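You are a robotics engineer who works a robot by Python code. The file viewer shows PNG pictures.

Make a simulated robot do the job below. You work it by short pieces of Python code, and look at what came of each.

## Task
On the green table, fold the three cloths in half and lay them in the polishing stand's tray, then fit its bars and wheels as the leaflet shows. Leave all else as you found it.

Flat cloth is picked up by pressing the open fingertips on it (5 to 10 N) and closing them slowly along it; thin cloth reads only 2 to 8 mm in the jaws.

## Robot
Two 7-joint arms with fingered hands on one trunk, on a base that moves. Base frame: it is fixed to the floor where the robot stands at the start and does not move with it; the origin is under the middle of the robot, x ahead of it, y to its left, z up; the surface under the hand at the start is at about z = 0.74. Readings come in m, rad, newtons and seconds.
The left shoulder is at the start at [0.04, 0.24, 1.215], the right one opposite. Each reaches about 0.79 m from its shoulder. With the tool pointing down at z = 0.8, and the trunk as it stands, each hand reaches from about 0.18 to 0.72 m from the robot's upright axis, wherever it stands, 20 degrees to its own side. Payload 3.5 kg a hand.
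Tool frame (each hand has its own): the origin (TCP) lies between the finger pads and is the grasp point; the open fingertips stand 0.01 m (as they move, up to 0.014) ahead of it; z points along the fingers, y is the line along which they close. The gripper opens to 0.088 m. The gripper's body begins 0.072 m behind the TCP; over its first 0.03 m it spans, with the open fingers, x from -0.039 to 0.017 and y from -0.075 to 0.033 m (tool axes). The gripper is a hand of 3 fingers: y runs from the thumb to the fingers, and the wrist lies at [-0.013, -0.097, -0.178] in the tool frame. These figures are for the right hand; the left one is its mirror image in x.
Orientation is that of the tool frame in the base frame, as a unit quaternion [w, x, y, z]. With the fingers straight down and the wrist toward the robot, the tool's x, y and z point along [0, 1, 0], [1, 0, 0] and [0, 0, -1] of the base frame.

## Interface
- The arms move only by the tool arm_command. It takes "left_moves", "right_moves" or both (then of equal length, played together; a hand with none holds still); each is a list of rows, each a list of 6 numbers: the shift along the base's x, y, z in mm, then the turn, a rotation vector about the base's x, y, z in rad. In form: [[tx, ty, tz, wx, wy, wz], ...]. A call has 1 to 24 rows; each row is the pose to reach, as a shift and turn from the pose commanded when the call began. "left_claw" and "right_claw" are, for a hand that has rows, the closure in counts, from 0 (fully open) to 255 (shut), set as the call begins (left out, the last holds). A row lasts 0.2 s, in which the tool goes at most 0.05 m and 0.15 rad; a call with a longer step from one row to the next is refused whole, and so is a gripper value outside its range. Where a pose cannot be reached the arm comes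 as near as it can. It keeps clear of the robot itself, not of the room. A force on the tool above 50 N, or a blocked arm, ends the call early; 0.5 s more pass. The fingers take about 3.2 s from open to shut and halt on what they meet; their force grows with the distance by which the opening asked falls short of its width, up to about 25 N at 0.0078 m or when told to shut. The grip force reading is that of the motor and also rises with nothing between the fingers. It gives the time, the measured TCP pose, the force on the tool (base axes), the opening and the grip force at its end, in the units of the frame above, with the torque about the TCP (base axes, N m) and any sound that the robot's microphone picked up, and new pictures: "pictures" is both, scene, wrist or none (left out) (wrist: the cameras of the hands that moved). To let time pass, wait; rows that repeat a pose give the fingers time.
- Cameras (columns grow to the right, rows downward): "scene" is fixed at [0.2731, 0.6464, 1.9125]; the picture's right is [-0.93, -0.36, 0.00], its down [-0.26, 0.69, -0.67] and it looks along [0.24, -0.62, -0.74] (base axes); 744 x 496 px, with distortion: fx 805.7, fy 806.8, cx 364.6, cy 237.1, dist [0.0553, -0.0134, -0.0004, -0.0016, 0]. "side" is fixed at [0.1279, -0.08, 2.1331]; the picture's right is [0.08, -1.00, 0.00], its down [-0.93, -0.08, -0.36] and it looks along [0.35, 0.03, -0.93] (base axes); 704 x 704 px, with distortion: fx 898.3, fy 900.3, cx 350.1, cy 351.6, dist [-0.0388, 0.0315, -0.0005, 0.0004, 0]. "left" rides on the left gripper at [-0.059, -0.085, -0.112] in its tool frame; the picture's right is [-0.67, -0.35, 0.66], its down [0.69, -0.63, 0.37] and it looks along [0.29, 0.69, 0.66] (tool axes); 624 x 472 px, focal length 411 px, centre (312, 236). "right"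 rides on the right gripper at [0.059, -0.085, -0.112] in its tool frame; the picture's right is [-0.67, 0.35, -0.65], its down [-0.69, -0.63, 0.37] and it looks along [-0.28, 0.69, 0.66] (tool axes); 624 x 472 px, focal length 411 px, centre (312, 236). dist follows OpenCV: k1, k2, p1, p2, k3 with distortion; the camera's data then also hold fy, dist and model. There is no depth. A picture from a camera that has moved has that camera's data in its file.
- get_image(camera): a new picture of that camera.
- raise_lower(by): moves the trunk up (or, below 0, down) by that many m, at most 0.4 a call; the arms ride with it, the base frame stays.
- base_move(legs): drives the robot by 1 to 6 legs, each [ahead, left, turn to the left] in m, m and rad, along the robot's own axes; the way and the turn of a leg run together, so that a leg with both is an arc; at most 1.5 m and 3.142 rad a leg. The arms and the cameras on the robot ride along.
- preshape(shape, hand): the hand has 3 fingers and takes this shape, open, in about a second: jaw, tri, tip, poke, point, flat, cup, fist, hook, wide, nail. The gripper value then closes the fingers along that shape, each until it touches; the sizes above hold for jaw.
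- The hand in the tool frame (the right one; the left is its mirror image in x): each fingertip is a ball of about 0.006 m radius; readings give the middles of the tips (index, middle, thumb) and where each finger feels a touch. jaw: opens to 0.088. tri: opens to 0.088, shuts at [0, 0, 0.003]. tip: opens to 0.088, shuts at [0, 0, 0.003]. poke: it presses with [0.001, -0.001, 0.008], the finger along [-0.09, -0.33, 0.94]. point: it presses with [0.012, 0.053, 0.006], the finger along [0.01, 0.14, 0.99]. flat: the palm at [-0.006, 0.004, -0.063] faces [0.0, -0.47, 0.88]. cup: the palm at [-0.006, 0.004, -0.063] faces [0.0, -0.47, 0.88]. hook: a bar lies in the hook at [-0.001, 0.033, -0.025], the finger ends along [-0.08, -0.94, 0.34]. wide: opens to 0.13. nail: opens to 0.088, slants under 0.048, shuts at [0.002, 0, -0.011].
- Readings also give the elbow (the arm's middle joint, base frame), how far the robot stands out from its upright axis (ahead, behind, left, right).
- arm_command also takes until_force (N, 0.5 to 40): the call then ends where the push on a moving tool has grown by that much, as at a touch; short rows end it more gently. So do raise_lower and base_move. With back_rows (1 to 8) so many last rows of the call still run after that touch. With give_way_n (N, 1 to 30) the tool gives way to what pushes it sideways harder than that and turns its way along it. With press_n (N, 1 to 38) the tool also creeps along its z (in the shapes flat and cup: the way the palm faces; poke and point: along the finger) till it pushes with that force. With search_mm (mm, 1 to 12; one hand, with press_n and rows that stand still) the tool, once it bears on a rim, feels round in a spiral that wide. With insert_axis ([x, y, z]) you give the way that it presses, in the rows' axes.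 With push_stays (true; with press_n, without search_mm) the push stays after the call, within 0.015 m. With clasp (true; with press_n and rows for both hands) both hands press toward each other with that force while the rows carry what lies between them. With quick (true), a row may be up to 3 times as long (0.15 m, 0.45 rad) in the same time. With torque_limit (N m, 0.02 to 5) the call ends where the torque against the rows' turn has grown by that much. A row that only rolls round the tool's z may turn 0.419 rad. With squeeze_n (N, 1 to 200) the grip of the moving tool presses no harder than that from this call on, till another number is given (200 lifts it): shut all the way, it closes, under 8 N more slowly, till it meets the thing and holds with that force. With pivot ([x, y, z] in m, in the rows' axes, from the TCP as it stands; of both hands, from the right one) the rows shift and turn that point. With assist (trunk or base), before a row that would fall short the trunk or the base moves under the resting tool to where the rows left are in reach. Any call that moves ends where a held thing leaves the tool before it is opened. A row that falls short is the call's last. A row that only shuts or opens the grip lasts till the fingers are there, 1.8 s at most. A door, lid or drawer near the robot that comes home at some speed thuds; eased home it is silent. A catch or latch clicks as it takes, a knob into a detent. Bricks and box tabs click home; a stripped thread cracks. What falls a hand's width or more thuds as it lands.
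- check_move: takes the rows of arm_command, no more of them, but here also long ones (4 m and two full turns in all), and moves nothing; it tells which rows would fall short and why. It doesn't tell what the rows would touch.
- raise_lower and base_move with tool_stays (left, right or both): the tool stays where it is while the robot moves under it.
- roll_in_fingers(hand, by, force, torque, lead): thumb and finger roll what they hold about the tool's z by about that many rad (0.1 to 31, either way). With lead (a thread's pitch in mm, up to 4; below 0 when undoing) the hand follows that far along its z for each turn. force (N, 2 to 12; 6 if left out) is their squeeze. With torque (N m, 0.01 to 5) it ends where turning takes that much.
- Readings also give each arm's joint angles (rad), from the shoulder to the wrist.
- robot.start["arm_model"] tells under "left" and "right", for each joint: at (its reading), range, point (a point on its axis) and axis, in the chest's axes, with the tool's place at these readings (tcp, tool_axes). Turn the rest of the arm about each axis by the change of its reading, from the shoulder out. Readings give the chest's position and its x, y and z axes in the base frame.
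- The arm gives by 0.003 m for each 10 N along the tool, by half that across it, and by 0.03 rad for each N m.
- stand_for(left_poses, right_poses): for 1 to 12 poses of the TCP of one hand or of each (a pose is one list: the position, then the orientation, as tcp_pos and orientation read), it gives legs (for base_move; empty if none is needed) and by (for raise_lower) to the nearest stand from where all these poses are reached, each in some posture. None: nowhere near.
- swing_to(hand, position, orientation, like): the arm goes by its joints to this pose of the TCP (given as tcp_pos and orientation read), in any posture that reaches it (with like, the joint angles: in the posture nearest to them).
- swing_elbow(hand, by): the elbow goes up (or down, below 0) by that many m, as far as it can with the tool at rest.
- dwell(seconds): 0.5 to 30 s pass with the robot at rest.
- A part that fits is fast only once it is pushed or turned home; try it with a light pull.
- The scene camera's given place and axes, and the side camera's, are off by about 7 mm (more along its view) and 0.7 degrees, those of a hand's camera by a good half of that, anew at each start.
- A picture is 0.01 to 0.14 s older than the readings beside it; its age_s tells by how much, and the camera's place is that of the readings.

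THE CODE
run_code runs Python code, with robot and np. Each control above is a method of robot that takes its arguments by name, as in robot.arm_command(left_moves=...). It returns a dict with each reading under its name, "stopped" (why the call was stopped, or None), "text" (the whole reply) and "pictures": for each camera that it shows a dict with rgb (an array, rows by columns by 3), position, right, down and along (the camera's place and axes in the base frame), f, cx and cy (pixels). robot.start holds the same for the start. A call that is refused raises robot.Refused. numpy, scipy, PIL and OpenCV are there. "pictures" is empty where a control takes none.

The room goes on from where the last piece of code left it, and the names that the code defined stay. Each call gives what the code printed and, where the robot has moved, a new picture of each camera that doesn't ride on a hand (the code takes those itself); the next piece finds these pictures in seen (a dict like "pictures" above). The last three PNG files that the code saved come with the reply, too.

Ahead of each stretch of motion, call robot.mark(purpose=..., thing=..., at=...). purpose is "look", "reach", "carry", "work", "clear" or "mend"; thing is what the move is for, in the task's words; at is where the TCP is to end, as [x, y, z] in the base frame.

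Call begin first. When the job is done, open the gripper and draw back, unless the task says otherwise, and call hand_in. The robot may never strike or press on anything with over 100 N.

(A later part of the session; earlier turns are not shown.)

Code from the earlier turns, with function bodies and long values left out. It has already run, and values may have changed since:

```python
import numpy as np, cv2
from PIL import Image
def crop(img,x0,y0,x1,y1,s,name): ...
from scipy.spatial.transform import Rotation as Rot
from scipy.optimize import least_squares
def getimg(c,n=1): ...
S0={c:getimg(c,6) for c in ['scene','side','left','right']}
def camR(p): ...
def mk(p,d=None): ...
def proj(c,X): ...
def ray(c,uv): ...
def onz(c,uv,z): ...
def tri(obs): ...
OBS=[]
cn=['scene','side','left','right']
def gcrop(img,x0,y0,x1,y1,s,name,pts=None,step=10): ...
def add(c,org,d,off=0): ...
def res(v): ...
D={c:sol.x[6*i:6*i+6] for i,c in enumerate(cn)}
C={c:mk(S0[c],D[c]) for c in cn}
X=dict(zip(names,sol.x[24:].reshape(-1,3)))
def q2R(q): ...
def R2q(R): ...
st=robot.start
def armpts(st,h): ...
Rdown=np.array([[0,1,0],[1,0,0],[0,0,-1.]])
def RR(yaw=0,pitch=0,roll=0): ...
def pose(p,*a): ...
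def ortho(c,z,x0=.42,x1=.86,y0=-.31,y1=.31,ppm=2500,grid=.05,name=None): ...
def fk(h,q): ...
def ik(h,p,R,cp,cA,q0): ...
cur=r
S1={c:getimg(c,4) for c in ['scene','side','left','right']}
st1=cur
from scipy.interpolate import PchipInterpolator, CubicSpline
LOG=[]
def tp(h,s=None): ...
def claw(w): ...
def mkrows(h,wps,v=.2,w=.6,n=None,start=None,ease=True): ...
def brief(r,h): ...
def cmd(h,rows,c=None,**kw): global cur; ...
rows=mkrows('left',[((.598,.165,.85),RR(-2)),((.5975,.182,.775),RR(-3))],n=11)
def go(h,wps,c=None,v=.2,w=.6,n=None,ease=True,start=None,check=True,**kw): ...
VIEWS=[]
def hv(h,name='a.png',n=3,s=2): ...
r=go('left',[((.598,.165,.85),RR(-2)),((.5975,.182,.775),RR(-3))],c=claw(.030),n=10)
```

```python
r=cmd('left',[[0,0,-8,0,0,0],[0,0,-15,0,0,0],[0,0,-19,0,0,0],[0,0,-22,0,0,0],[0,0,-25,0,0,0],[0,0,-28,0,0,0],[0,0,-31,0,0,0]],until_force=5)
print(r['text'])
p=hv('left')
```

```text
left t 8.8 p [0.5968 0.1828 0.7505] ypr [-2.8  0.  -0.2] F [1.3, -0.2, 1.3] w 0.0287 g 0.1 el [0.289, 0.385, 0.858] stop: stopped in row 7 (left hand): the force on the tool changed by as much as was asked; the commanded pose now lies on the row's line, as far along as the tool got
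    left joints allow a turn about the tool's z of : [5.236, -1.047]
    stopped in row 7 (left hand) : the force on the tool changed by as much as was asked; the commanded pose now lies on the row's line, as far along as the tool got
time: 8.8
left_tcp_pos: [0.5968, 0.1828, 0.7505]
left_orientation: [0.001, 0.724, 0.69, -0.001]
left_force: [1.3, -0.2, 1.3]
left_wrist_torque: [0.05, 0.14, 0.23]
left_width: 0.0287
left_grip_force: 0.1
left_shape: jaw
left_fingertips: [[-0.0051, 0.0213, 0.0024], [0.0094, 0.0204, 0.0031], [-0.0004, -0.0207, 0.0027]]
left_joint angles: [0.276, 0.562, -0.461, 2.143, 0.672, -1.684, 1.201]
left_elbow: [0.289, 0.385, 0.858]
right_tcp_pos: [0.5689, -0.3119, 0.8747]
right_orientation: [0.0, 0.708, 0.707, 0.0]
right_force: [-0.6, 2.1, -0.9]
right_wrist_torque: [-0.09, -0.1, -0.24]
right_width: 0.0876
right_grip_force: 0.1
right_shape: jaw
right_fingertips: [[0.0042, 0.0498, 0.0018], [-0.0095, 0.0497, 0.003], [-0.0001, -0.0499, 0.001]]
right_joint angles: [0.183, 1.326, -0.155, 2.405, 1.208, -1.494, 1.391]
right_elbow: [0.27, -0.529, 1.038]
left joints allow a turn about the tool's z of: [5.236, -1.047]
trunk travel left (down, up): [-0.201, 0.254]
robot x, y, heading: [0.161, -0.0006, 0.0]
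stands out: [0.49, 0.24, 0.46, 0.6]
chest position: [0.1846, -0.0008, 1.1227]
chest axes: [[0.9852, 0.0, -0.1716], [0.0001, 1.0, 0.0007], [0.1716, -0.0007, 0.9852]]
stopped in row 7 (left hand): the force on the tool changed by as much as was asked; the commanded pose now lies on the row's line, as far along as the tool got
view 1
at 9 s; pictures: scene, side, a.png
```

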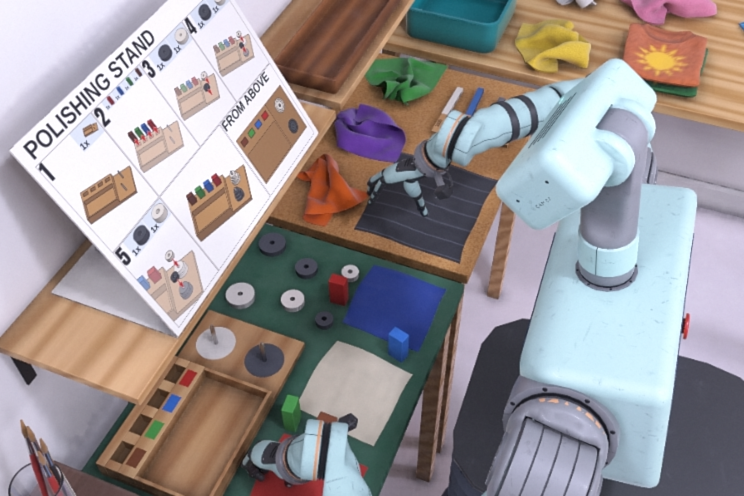

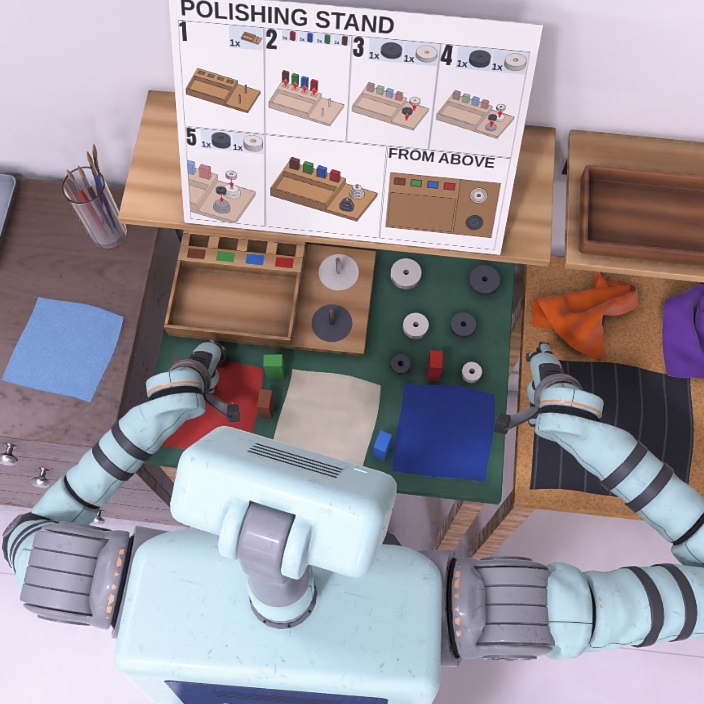

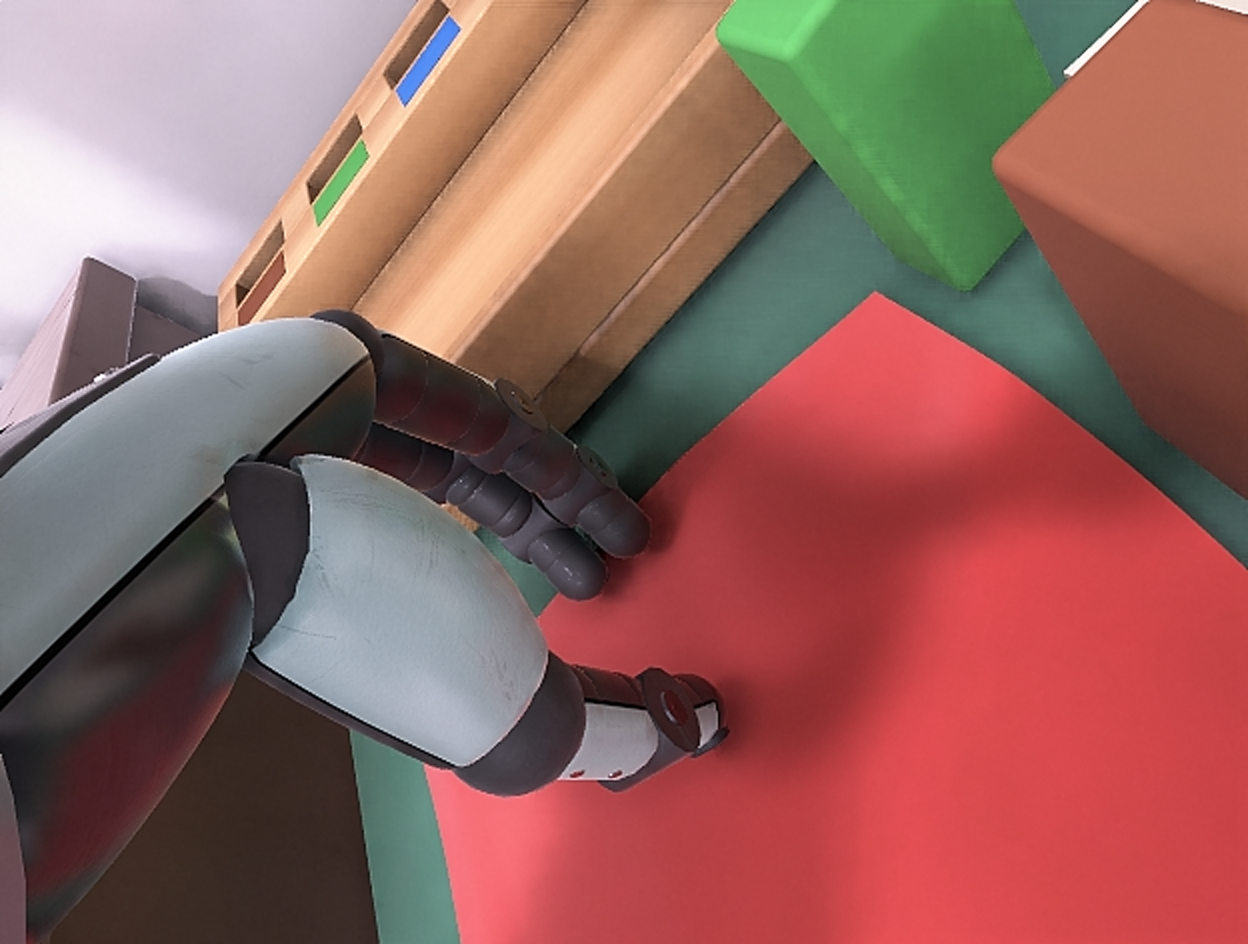

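```python
Z6=[0,0,0,0,0,0]
robot.mark(purpose='work',thing='red cloth',at=[.597,.183,.749])
r=cmd('left',[Z6]*3,press_n=7)
r=cmd('left',[Z6]*6,c=255,press_n=7)
print(r['left_fingertips'])
p=hv('left')
```

```text
left t 9.9 p [0.5978 0.1828 0.7501] ypr [-2.8  0.4 -0.1] F [3.3, 0.3, 7.5] w 0.029 g 5.0 el [0.289, 0.385, 0.859] stop: None
    left_mean force : [0.75, -0.57, 5.07]
    right_mean force : [-0.61, 2.02, -0.83]
    left joints allow a turn about the tool's z of : [5.236, -1.047]
left t 10.7 p [0.5979 0.1834 0.7503] ypr [-2.8  0.2 -0.1] F [0.8, -0.3, 1.6] w 0.0119 g 0.1 el [0.289, 0.385, 0.859] stop: stopped in row 1 (left hand): the held thing left the tool; the commanded pose is now the measured one
    left joints allow a turn about the tool's z of : [5.236, -1.047]
    stopped in row 1 (left hand) : the held thing left the tool; the commanded pose is now the measured one
[[-0.0049, 0.0161, 0.0025], [0.0088, 0.0109, 0.0039], [-0.0001, -0.0096, 0.0019]]
view 2
at 11 s; pictures: scene, side, a.png
```

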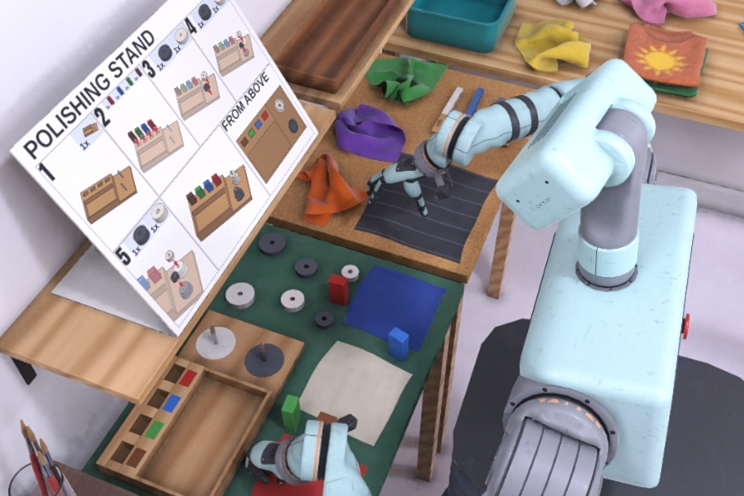

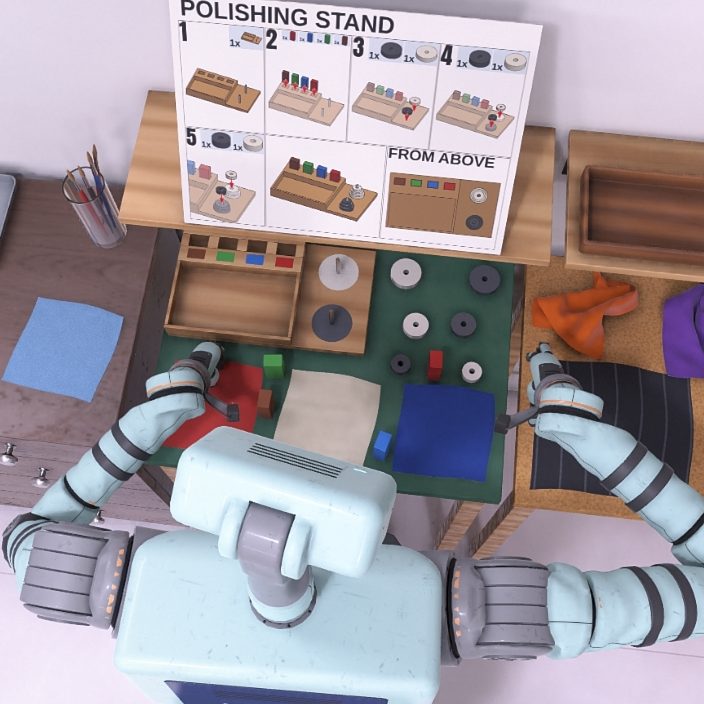

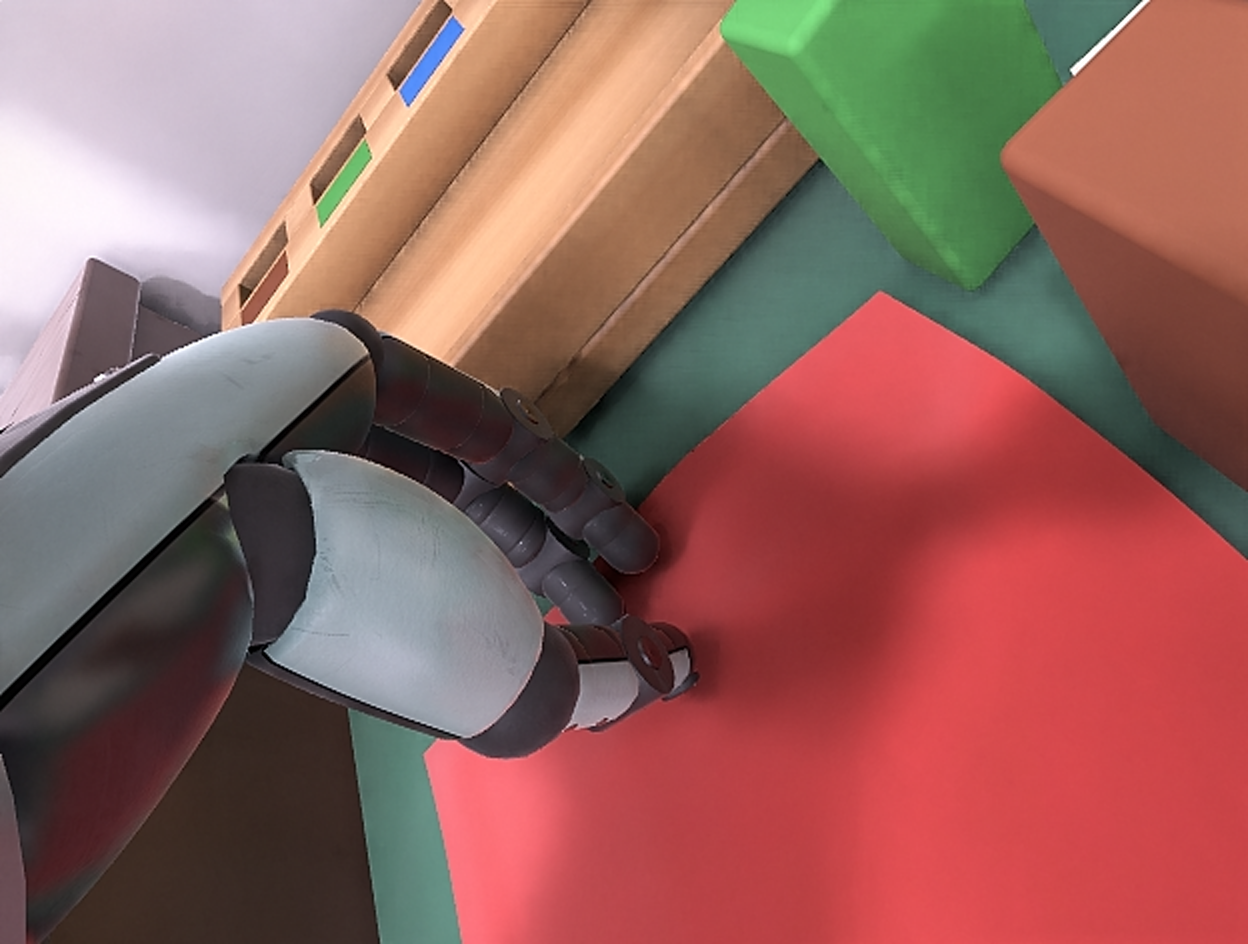

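```python
r=cmd('left',[Z6]*6,c=255,press_n=7)
print(r['left_fingertips']); print(r['text'])
p=hv('left')
```

```text
left t 12.1 p [0.5993 0.1832 0.7493] ypr [-2.8  0.6 -0.2] F [5.6, 0.1, 4.8] w 0.0012 g 24.9 el [0.289, 0.385, 0.859] stop: None
    left_mean force : [3.13, 0.91, 4.44]
    right_mean force : [-0.73, 0.8, -1.12]
    left joints allow a turn about the tool's z of : [5.236, -1.047]
[[-0.004, 0.0142, 0.0023], [0.009, -0.0029, -0.0017], [-0.0012, 0.0108, -0.0031]]
time: 12.1
left_tcp_pos: [0.5993, 0.1832, 0.7493]
left_orientation: [0.005, 0.724, 0.69, 0.002]
left_force: [5.6, 0.1, 4.8]
left_mean force: [3.13, 0.91, 4.44]
left_wrist_torque: [-0.16, -0.19, 0.06]
left_width: 0.0012
left_grip_force: 24.9
left_shape: jaw
left_fingertips: [[-0.004, 0.0142, 0.0023], [0.009, -0.0029, -0.0017], [-0.0012, 0.0108, -0.0031]]
left_joint angles: [0.274, 0.564, -0.463, 2.136, 0.653, -1.662, 1.194]
left_elbow: [0.289, 0.385, 0.859]
right_tcp_pos: [0.5687, -0.3119, 0.8748]
right_orientation: [0.0, 0.708, 0.707, 0.0]
right_force: [0.2, 0.6, -1.3]
right_mean force: [-0.73, 0.8, -1.12]
right_wrist_torque: [0.02, -0.16, -0.13]
right_width: 0.0876
right_grip_force: 0.1
right_shape: jaw
right_fingertips: [[0.0042, 0.0498, 0.0018], [-0.0095, 0.0497, 0.003], [-0.0001, -0.0499, 0.001]]
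right_joint angles: [0.182, 1.326, -0.155, 2.405, 1.208, -1.494, 1.391]
right_elbow: [0.27, -0.529, 1.039]
left joints allow a turn about the tool's z of: [5.236, -1.047]
trunk travel left (down, up): [-0.201, 0.254]
robot x, y, heading: [0.1611, -0.0006, 0.0]
stands out: [0.48, 0.24, 0.46, 0.6]
chest position: [0.1846, -0.0009, 1.1229]
chest axes: [[0.9852, 0.0, -0.1714], [0.0002, 1.0, 0.0008], [0.1714, -0.0008, 0.9852]]
view 3
at 12 s; pictures: scene, side, a.png
```

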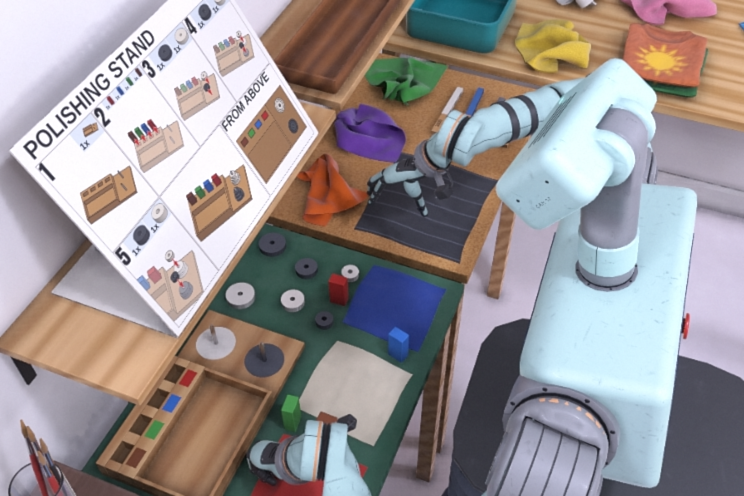

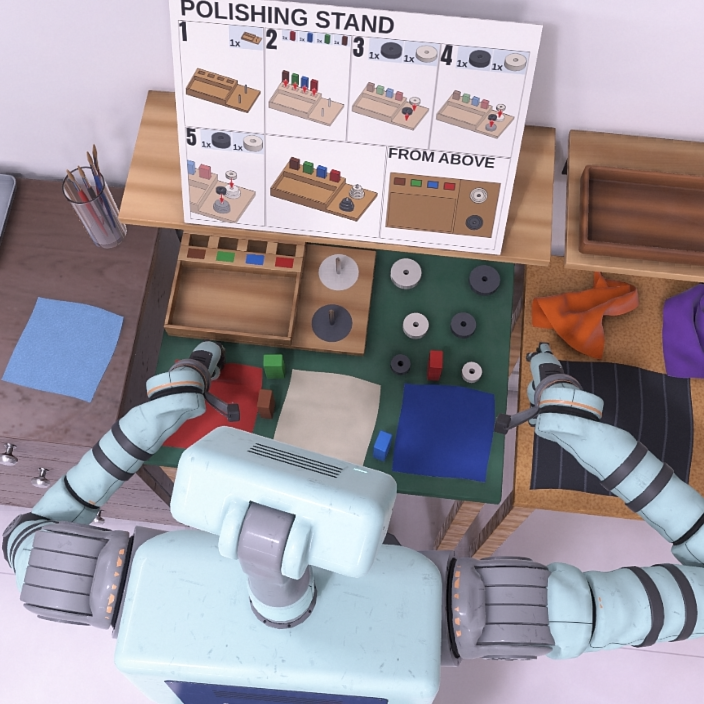

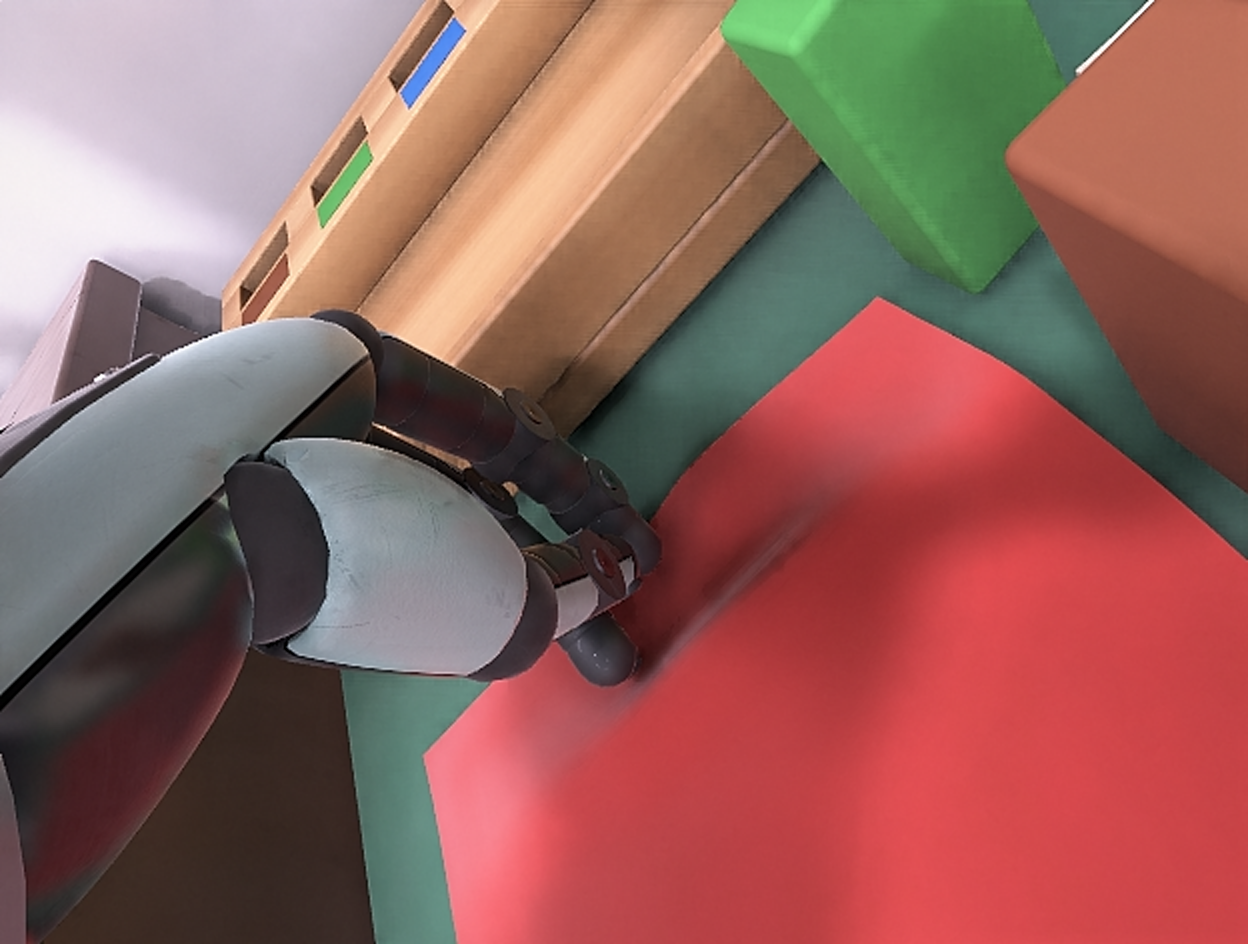

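```python
robot.mark(purpose='work',thing='red cloth',at=[.596,.183,.767])
r=cmd('left',[[0,0,5,0,0,0],[-1,0,11,0,0,0],[-3,0,17,0,0,0]])
print(r['left_fingertips'])
p=hv('left')
```

```text
left t 13.2 p [0.5952 0.183  0.7631] ypr [-2.8  0.3 -0.2] F [1.7, -0.4, -1.6] w 0.0006 g 4.6 el [0.29, 0.383, 0.858] stop: None
    left joints allow a turn about the tool's z of : [5.236, -1.047]
[[-0.0058, 0.0133, 0.0018], [0.0095, -0.0042, -0.0001], [-0.0012, 0.0108, -0.0031]]
view 4
at 13 s; pictures: scene, side, a.png
```

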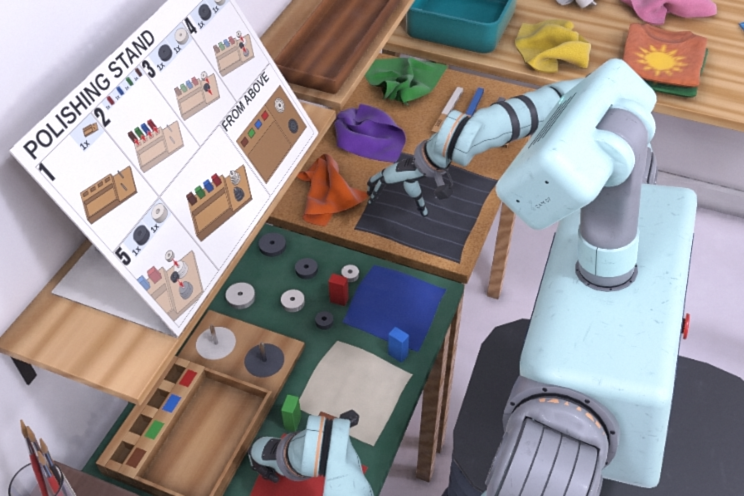

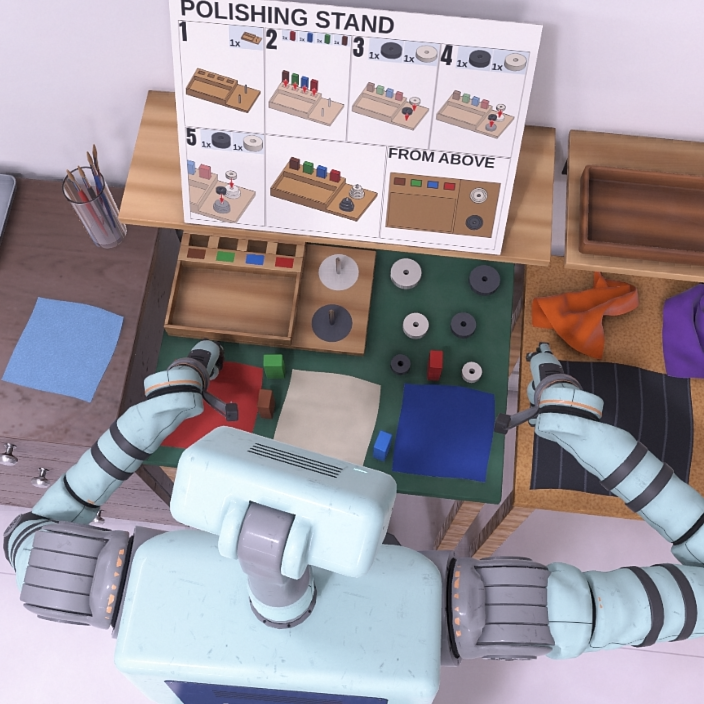

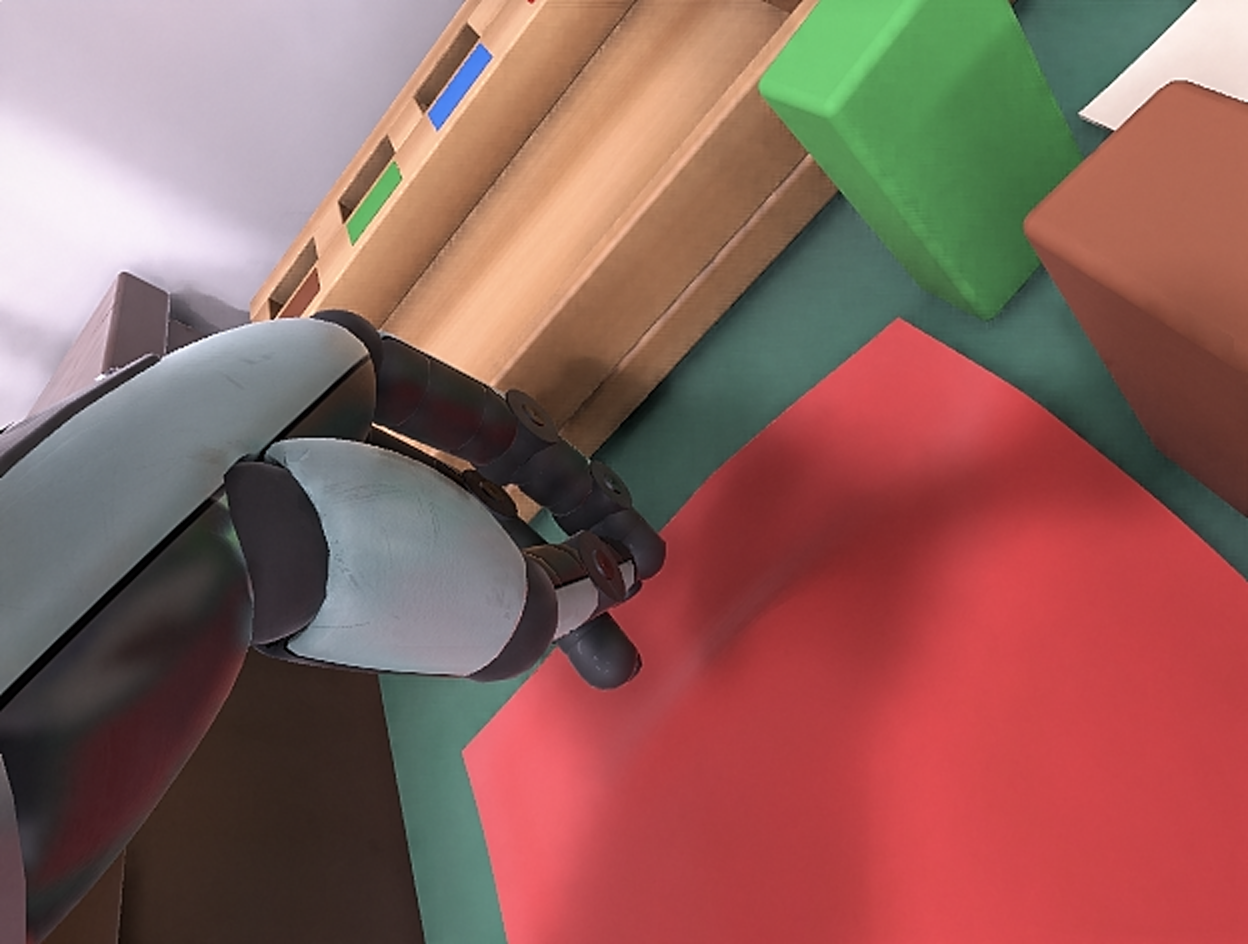

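```python
IM={'scene':S0['scene'],'side':S0['side'],'left':S0['left'],'right':S0['right'],'left1':S1['left'],'right1':S1['right'],'v0':VIEWS[0][1],'v1':VIEWS[1][1]}
CAMOF={'scene':'scene','side':'side','left':'left','right':'right','left1':'left','right1':'right','v0':'left','v1':'left'}
STOF={'left':st,'right':st,'left1':st1,'right1':st1,'v0':VIEWS[0][2],'v1':VIEWS[1][2]}
add('left1',(0,0,2),dict(srFR=(657,250),srNR=(675,275),srNL=(625,326),srFL=(608,303),sbFR=(582,330),sbNR=(597,354),pr=(659,318),pFR=(893,33),dW=(843,181),dD=(984,295),pegW=(779,98),pegD=(921,208),cFL=(1023,599),rFR=(906,711),GFR=(900,564),GNR=(947,610),GNL=(866,698),GFL=(821,642),BrFR=(1030,799),BrFL=(958,848),tNRo=(893,488)))
add('right1',(0,0,2),dict(WM=(159,52),DM=(356,228),DL=(524,202),WS=(240,388),bFR=(258,563),RFL=(104,63),RFR=(171,123),RNR=(76,169),RNL=(3,106)))
add('v0',(0,0,2),dict(rFR=(931,356),cFL=(1102,164),GNL=(879,187),GFL=(805,152),pb=(489,115),pg=(403,228),sbFR=(494,50),sbFL=(441,121),sgFR=(415,158),sgFL=(366,224),tNRo=(896,13),BrFL=(1070,305)))
add('v1',(0,0,2),dict(rFR=(876,291),cFL=(1063,73),GNL=(790,66),GFL=(714,33),pb=(428,62),pg=(341,183),sgFR=(356,113),sgFL=(306,184),sbrFR=(280,217),sbrFL=(234,286),BrFL=(990,165)))
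TIPO=[('left',0,(579,445)),('left',1,(541,487)),('right',0,(661,424)),('right',1,(703,470)),('v0',0,(624,530)),('v0',1,(580,572))]
names=sorted({o[1] for o in OBS if sum(p[1]==o[1] for p in OBS)>1})
vn=list(IM)
def res(v):
    D={c:v[6*i:6*i+6] for i,c in enumerate(cn)}; X=dict(zip(names,v[24:].reshape(-1,3))); r=[]
    Cc={c:mk(IM[c],D[CAMOF[c]]) for c in vn}
    for c in vn:
        o=[(k,uv) for cc,k,uv in OBS if cc==c and k in X]
        sg=np.array([(.4 if c in cn else .9)*(2.5 if (k[0] in 'GR' or k[:2]=='Br') and c not in cn else 1) for k,_ in o])
        r.append(((proj(Cc[c],np.array([X[k] for k,_ in o]))-np.array([u for _,u in o]))/sg[:,None]).ravel())
    for c in cn:
        s=1 if c in('scene','side') else .55
        r.append(D[c][:3]/(np.array([.004,.004,.007])*s)); r.append(D[c][3:]/(.007*s))
    for grp in (['WL','WM','WS','DL','DM','DS'],[k for k in names if k[0]=='s']+['pr','pb','pg','pbr'],['dW','dD','pNR','pFR']):
        z=np.array([X[k][2] for k in grp]); r.append((z-z.mean())/.0005)
    for c,i,uv in TIPO:
        h=CAMOF[c]; t,R=tp(h,STOF[c]); r.append((proj(Cc[c],t+R@np.array(STOF[c][h+'_fingertips'][i]))-np.array(uv)/2)/1.0)
    return np.concatenate(r)
sol=least_squares(res,np.r_[np.concatenate([D[c] for c in cn]),np.concatenate([X[k] for k in names])],x_scale=.001)
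D={c:sol.x[6*i:6*i+6] for i,c in enumerate(cn)}; C={c:mk(IM[c],D[CAMOF[c]]) for c in vn}; X=dict(zip(names,sol.x[24:].reshape(-1,3)))
for c in cn: print(c,D[c])
print(sol.fun[-12:])
for k in names: print(k,X[k],round(max(np.abs(proj(C[c],X[k])-uv).max() for c,kk,uv in OBS if kk==k),1),end=' | ')
def vc(i): return mk(VIEWS[i][1],D[VIEWS[i][0]])
ims=[ortho(vc(i),.743,x0=.5,x1=.66,y0=.09,y1=.27,ppm=2900,grid=.02) for i in(0,3,4)]
Image.fromarray(np.hstack(ims)).save('a.png')
```

```text
scene [ 0.0003  0.0054 -0.0114 -0.001  -0.0038 -0.0144]
side [ 0.0005  0.0007 -0.0007 -0.0018  0.0017 -0.0111]
left [ 0.0039  0.0024 -0.0073  0.0003  0.005  -0.004 ]
right [-0.0001  0.0046  0.0062  0.0017  0.0036 -0.0053]
[ 0.0648  1.3176  0.7491  0.5843  1.376   0.6409 -1.1334  0.3373 -1.181  -2.2231  0.3042  1.2817]
BFL [ 0.508  -0.0914  0.8029] 0.1 | BFR [ 0.5024 -0.1101  0.8019] 0.1 | BrFL [0.561  0.1005 0.802 ] 1.6 | BrFR [0.5601 0.0815 0.8023] 0.4 | BrNL [0.5325 0.1017 0.8017] 0.2 | BrNR [0.5314 0.0833 0.8022] 0.4 | DL [ 0.7999 -0.2511  0.7541] 0.5 | DM [ 0.7145 -0.2178  0.754 ] 0.1 | DS [ 0.6372 -0.1173  0.7541] 0.4 | GFL [0.6185 0.1009 0.8023] 1.3 | GFR [0.6211 0.0717 0.802 ] 1.1 | GNL [0.5998 0.0994 0.8012] 1.7 | GNR [0.6022 0.0697 0.802 ] 1.5 | RFL [ 0.645  -0.1625  0.8028] 1.6 | RFR [ 0.6444 -0.1818  0.8045] 1.0 | RNL [ 0.6159 -0.1628  0.8029] 1.4 | RNR [ 0.6157 -0.1816  0.8028] 1.4 | WL [ 0.8025 -0.1175  0.754 ] 0.2 | WM [ 0.708  -0.1389  0.7541] 0.6 | WS [ 0.6322 -0.234   0.754 ] 0.3 | bFL [ 0.6053 -0.1262  0.7473] 0.6 | bFR [ 0.5981 -0.2722  0.7446] 0.8 | bNR [ 0.4527 -0.2619  0.7442] 0.5 | cFL [0.6189 0.0588 0.7426] 0.5 | cFR [ 0.6004 -0.0876  0.7431] 0.4 | cNL [0.4734 0.0797 0.7432] 0.4 | dD [ 0.6999 -0.0002  0.7572] 0.6 | dW [ 0.7933 -0.0037  0.7573] 0.5 | pFR [ 0.8371 -0.0637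  0.7569] 0.4 | pNR [ 0.6487 -0.0567  0.7563] 0.6 | pb [0.7955 0.1372 0.7808] 0.7 | pbr [0.7995 0.2372 0.7804] 0.1 | pegD [ 0.7003 -0.0008  0.807 ] 0.8 | pegW [ 0.7938 -0.0044  0.8078] 0.8 | pg [0.7975 0.1875 0.7808] 0.6 | pr [0.7933 0.0869 0.7807] 0.7 | rFL [0.6199 0.2552 0.7433] 0.1 | rFR [0.6148 0.108  0.7432] 1.4 | rNL [0.4751 0.2645 0.7417] 0.0 | rNR [0.4691 0.1172 0.742 ] 0.4 | sbFL [0.831  0.1524 0.7804] 0.5 | sbFR [0.8299 0.1198 0.7805] 0.5 | sbNL [0.8096 0.1533 0.7802] 0.4 | sbNR [0.8083 0.1207 0.7803] 1.3 | sbrFL [0.8349 0.2526 0.7807] 1.0 | sbrFR [0.8337 0.2194 0.7807] 0.7 | sbrNL [0.8139 0.253  0.7805] 0.4 | sbrNR [0.8128 0.2205 0.7803] 0.3 | sgFL [0.8335 0.2024 0.7804] 0.4 | sgFR [0.8317 0.1695 0.7803] 0.3 | sgNL [0.8121 0.203  0.7804] 0.4 | sgNR [0.8107 0.1704 0.7802] 0.4 | srFL [0.829  0.1021 0.7804] 0.3 | srFR [0.8277 0.0697 0.7804] 0.5 | srNL [0.8079 0.1029 0.78  ] 1.1 | srNR [0.8065 0.0706 0.7801] 0.6 | tFLi [0.784  0.2613 0.7777] 0.9 | tFRi [0.7776 0.0645 0.7782] 0.2 | tNLo [0.6648 0.2701 0.7779] 1.4 | tNRi [0.6605 0.0678 0.7804] 0.3 | tNRo [0.6545 0.063  0.7796] 2.3 |
at 13 s; pictures: a.png
```

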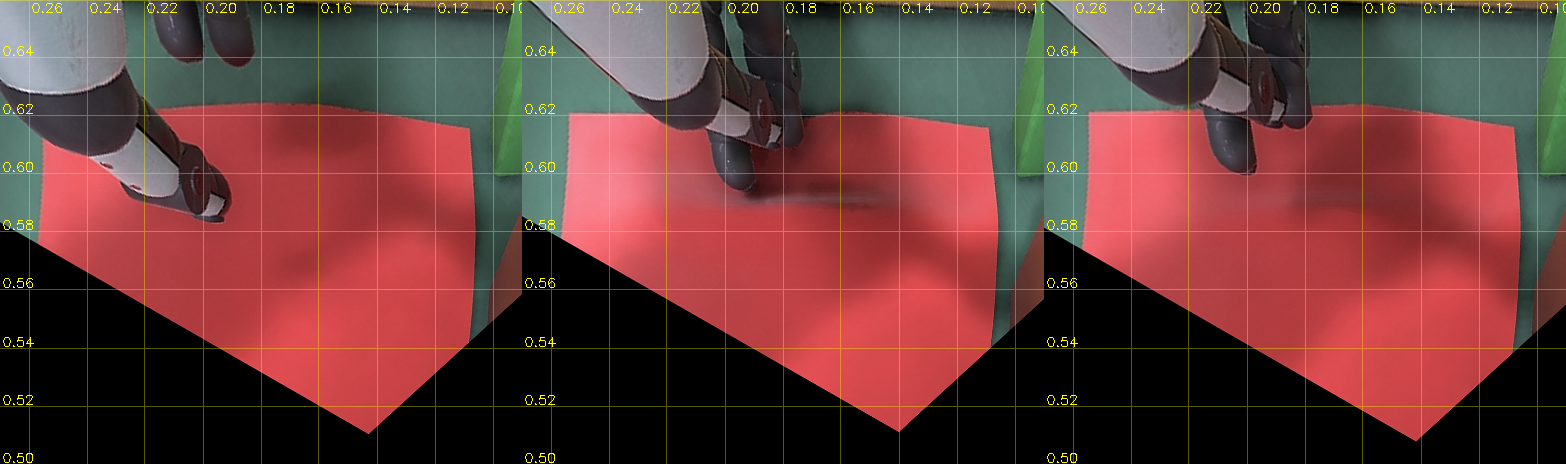

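```python
robot.mark(purpose='mend',thing='red cloth',at=[.594,.183,.750])
r=go('left',[((.594,.183,.759),RR(-3,1))],c=claw(.050),n=9)
print(r['left_fingertips'])
r=cmd('left',[[0,0,-4,0,0,0],[0,0,-7,0,0,0],[0,0,-9,0,0,0],[0,0,-11,0,0,0],[0,0,-13,0,0,0]],until_force=6)
print(r['left_fingertips'])
p=hv('left')
```

```text
left t 15.1 p [0.5942 0.1832 0.7593] ypr [-2.8  1.3  0. ] F [1.0, 1.5, -1.5] w 0.0493 g 0.1 el [0.286, 0.385, 0.858] stop: None
    left joints allow a turn about the tool's z of : [5.236, -1.047]
[[-0.0049, 0.0298, 0.0031], [0.0083, 0.0308, 0.0027], [-0.0007, -0.0316, 0.0016]]
left t 16.7 p [0.5942 0.1832 0.7504] ypr [-2.8  1.2 -0.1] F [1.6, 0.1, 1.9] w 0.0493 g 0.1 el [0.283, 0.385, 0.857] stop: stopped in row 5 (left hand): the force on the tool changed by as much as was asked; the commanded pose now lies on the row's line, as far along as the tool got
    left joints allow a turn about the tool's z of : [5.236, -1.047]
    stopped in row 5 (left hand) : the force on the tool changed by as much as was asked; the commanded pose now lies on the row's line, as far along as the tool got
[[-0.0049, 0.0298, 0.0031], [0.0083, 0.0308, 0.0027], [-0.0007, -0.0316, 0.0016]]
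view 5
at 17 s; pictures: scene, side, a.png
```

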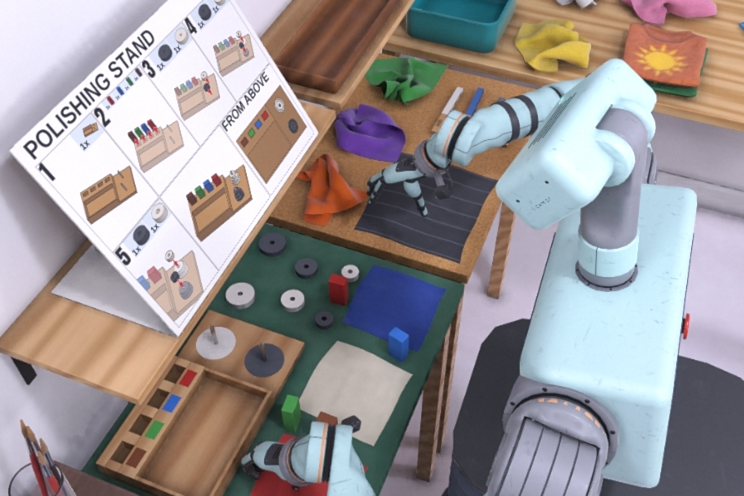

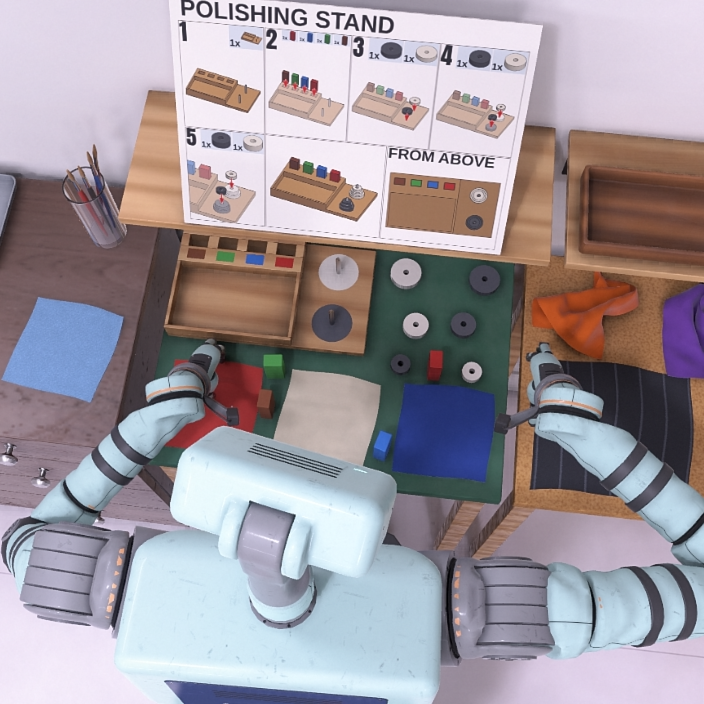

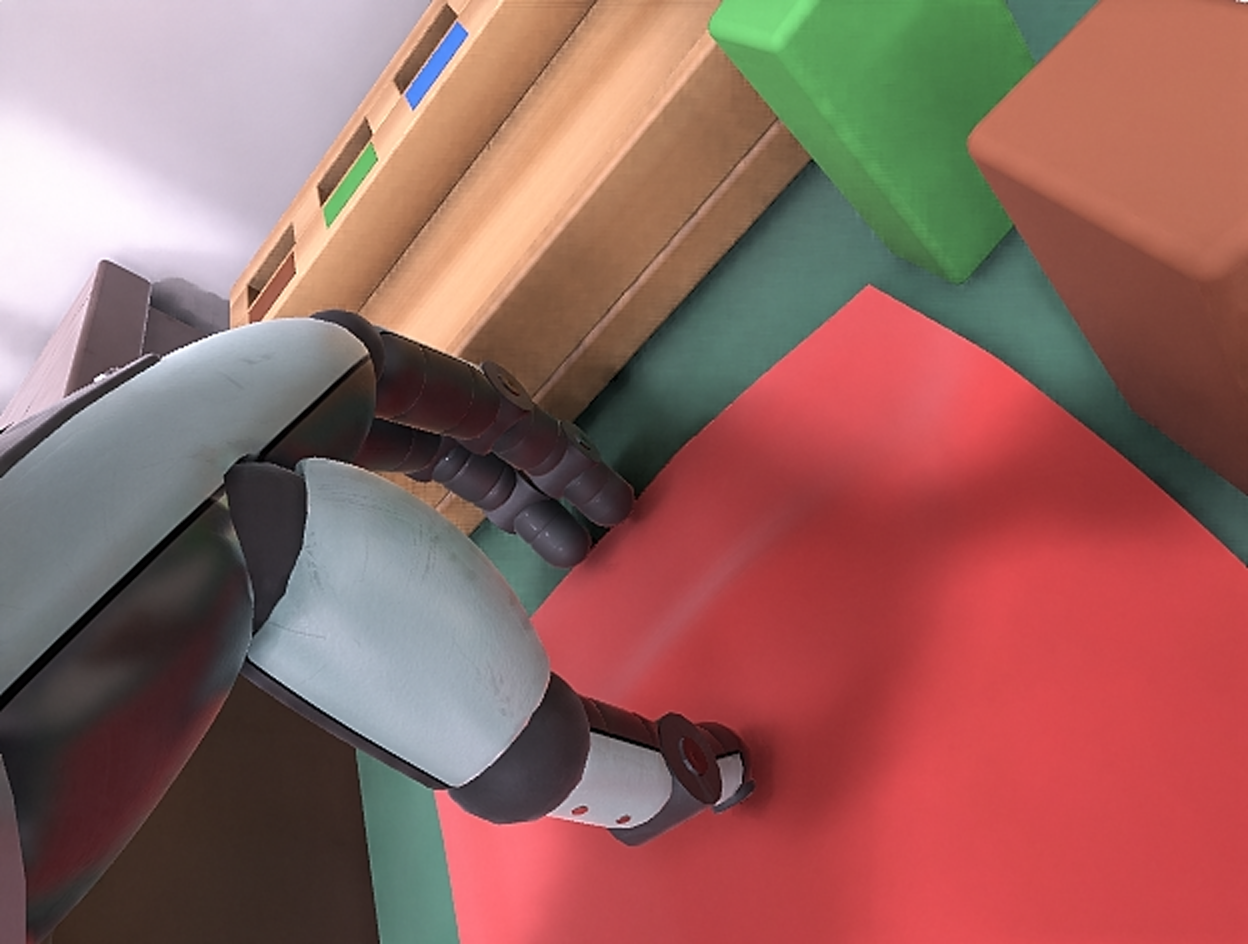

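```python
robot.mark(purpose='work',thing='red cloth',at=[.594,.183,.749])
r=cmd('left',[Z6]*2,press_n=7)
ims=[]
for w_ in (.042,.034,.026):
    r=cmd('left',[Z6]*2,c=claw(w_),press_n=7); print(r['left_fingertips'])
    p=hv('left',None,1); ims.append(gcrop(p['rgb'],190,120,450,440,2,None))
Image.fromarray(np.hstack(ims)).save('a.png')
```

```text
left t 17.6 p [0.5944 0.1829 0.7504] ypr [-2.8  1.   0. ] F [2.0, 0.4, 7.1] w 0.0505 g 0.1 el [0.284, 0.385, 0.858] stop: None
    left_mean force : [1.38, 0.32, 4.92]
    right_mean force : [-0.17, 0.25, -0.82]
    left joints allow a turn about the tool's z of : [5.236, -1.047]
left t 18.9 p [0.5951 0.183  0.7493] ypr [-2.8  1.6  0. ] F [4.9, 0.1, 5.9] w 0.0241 g 2.9 el [0.282, 0.385, 0.858] stop: None
    left_mean force : [3.06, -0.44, 3.92]
    right_mean force : [-0.62, 0.02, -1.15]
    left joints allow a turn about the tool's z of : [5.236, -1.047]
[[-0.0044, 0.0127, 0.0016], [0.0101, 0.0216, 0.0024], [0.0005, -0.0138, 0.0011]]
view 6
left t 20.4 p [0.5957 0.1826 0.7502] ypr [-2.8  1.3  0. ] F [6.7, -0.4, 9.3] w 0.0351 g 0.0 el [0.284, 0.385, 0.857] stop: None
    left_mean force : [5.35, -0.11, 8.49]
    left_touch : [None, None, [-0.0027, -0.0246, 0.0101]]
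    right_mean force : [-0.33, -0.64, -1.64]
    left joints allow a turn about the tool's z of : [5.236, -1.047]
[[-0.0063, 0.0266, 0.0031], [0.0096, 0.0232, 0.0034], [-0.0004, -0.0224, 0.0019]]
view 7
left t 21.7 p [0.5948 0.1827 0.7488] ypr [-2.8  1.4 -0. ] F [1.0, -1.7, 3.4] w 0.0165 g 2.6 el [0.283, 0.385, 0.857] stop: None
    left_mean force : [1.0, -1.99, 2.39]
    right_mean force : [-0.7, 0.04, -1.24]
    left joints allow a turn about the tool's z of : [5.236, -1.047]
[[-0.0038, 0.0101, 0.0022], [0.0084, 0.0132, 0.0011], [-0.0002, -0.0086, 0.0002]]
view 8
at 22 s; pictures: scene, side, a.png
```

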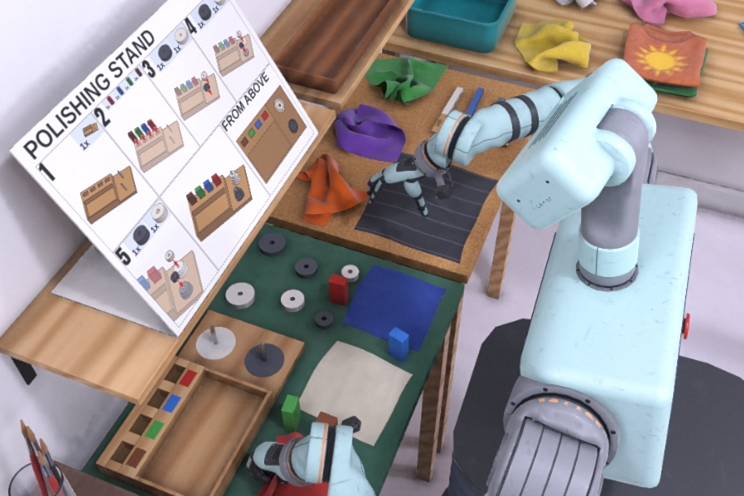

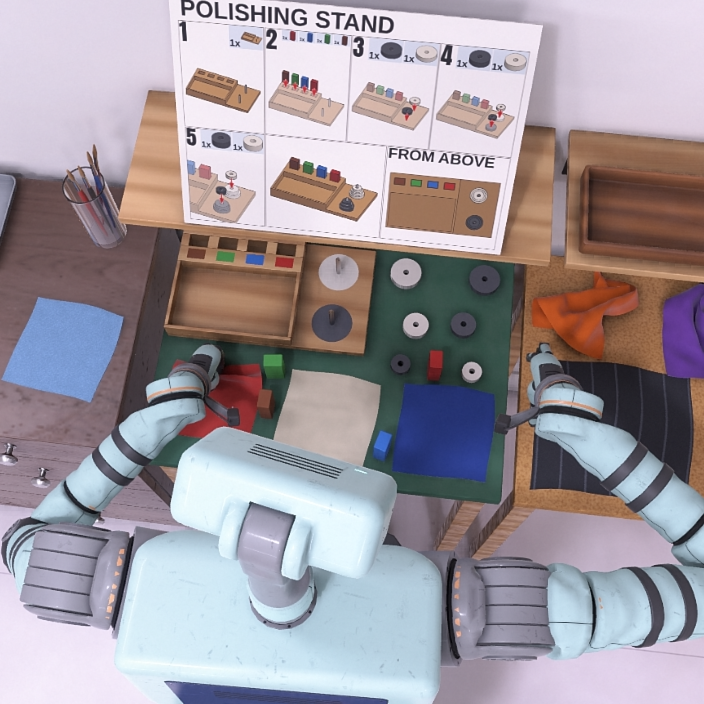

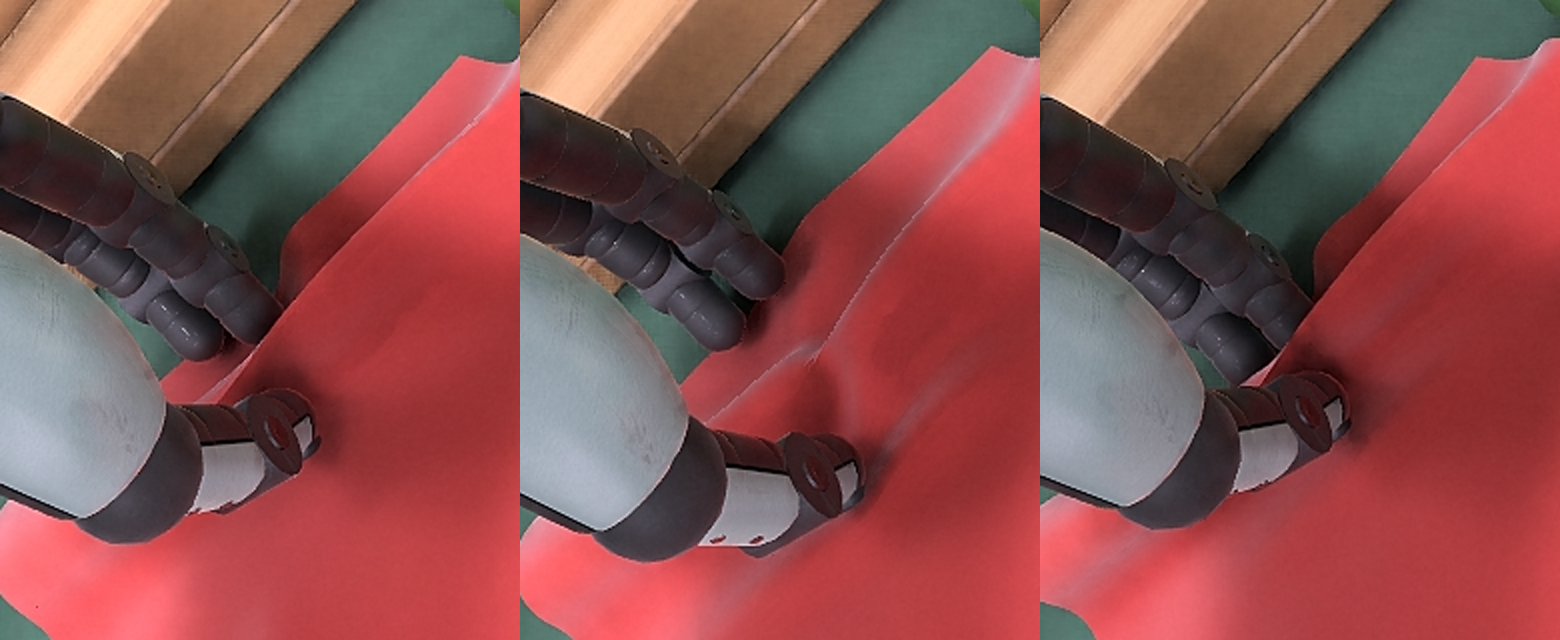

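```python
r=cmd('left',[Z6]*2,c=255,press_n=6); print(r['left_fingertips'])
p=hv('left')
```

```text
left t 23.4 p [0.5942 0.1827 0.7488] ypr [-2.8  1.5  0. ] F [-2.1, -1.6, 8.6] w 0.0052 g 25.2 el [0.282, 0.385, 0.857] stop: None
    left_mean force : [-2.52, -2.41, 7.74]
    right_mean force : [-0.03, 1.12, -0.06]
    left joints allow a turn about the tool's z of : [5.236, -1.047]
[[-0.0059, 0.006, 0.0022], [0.0112, 0.0064, 0.0017], [0.0018, -0.0001, -0.0018]]
view 9
at 23 s; pictures: scene, side, a.png
```

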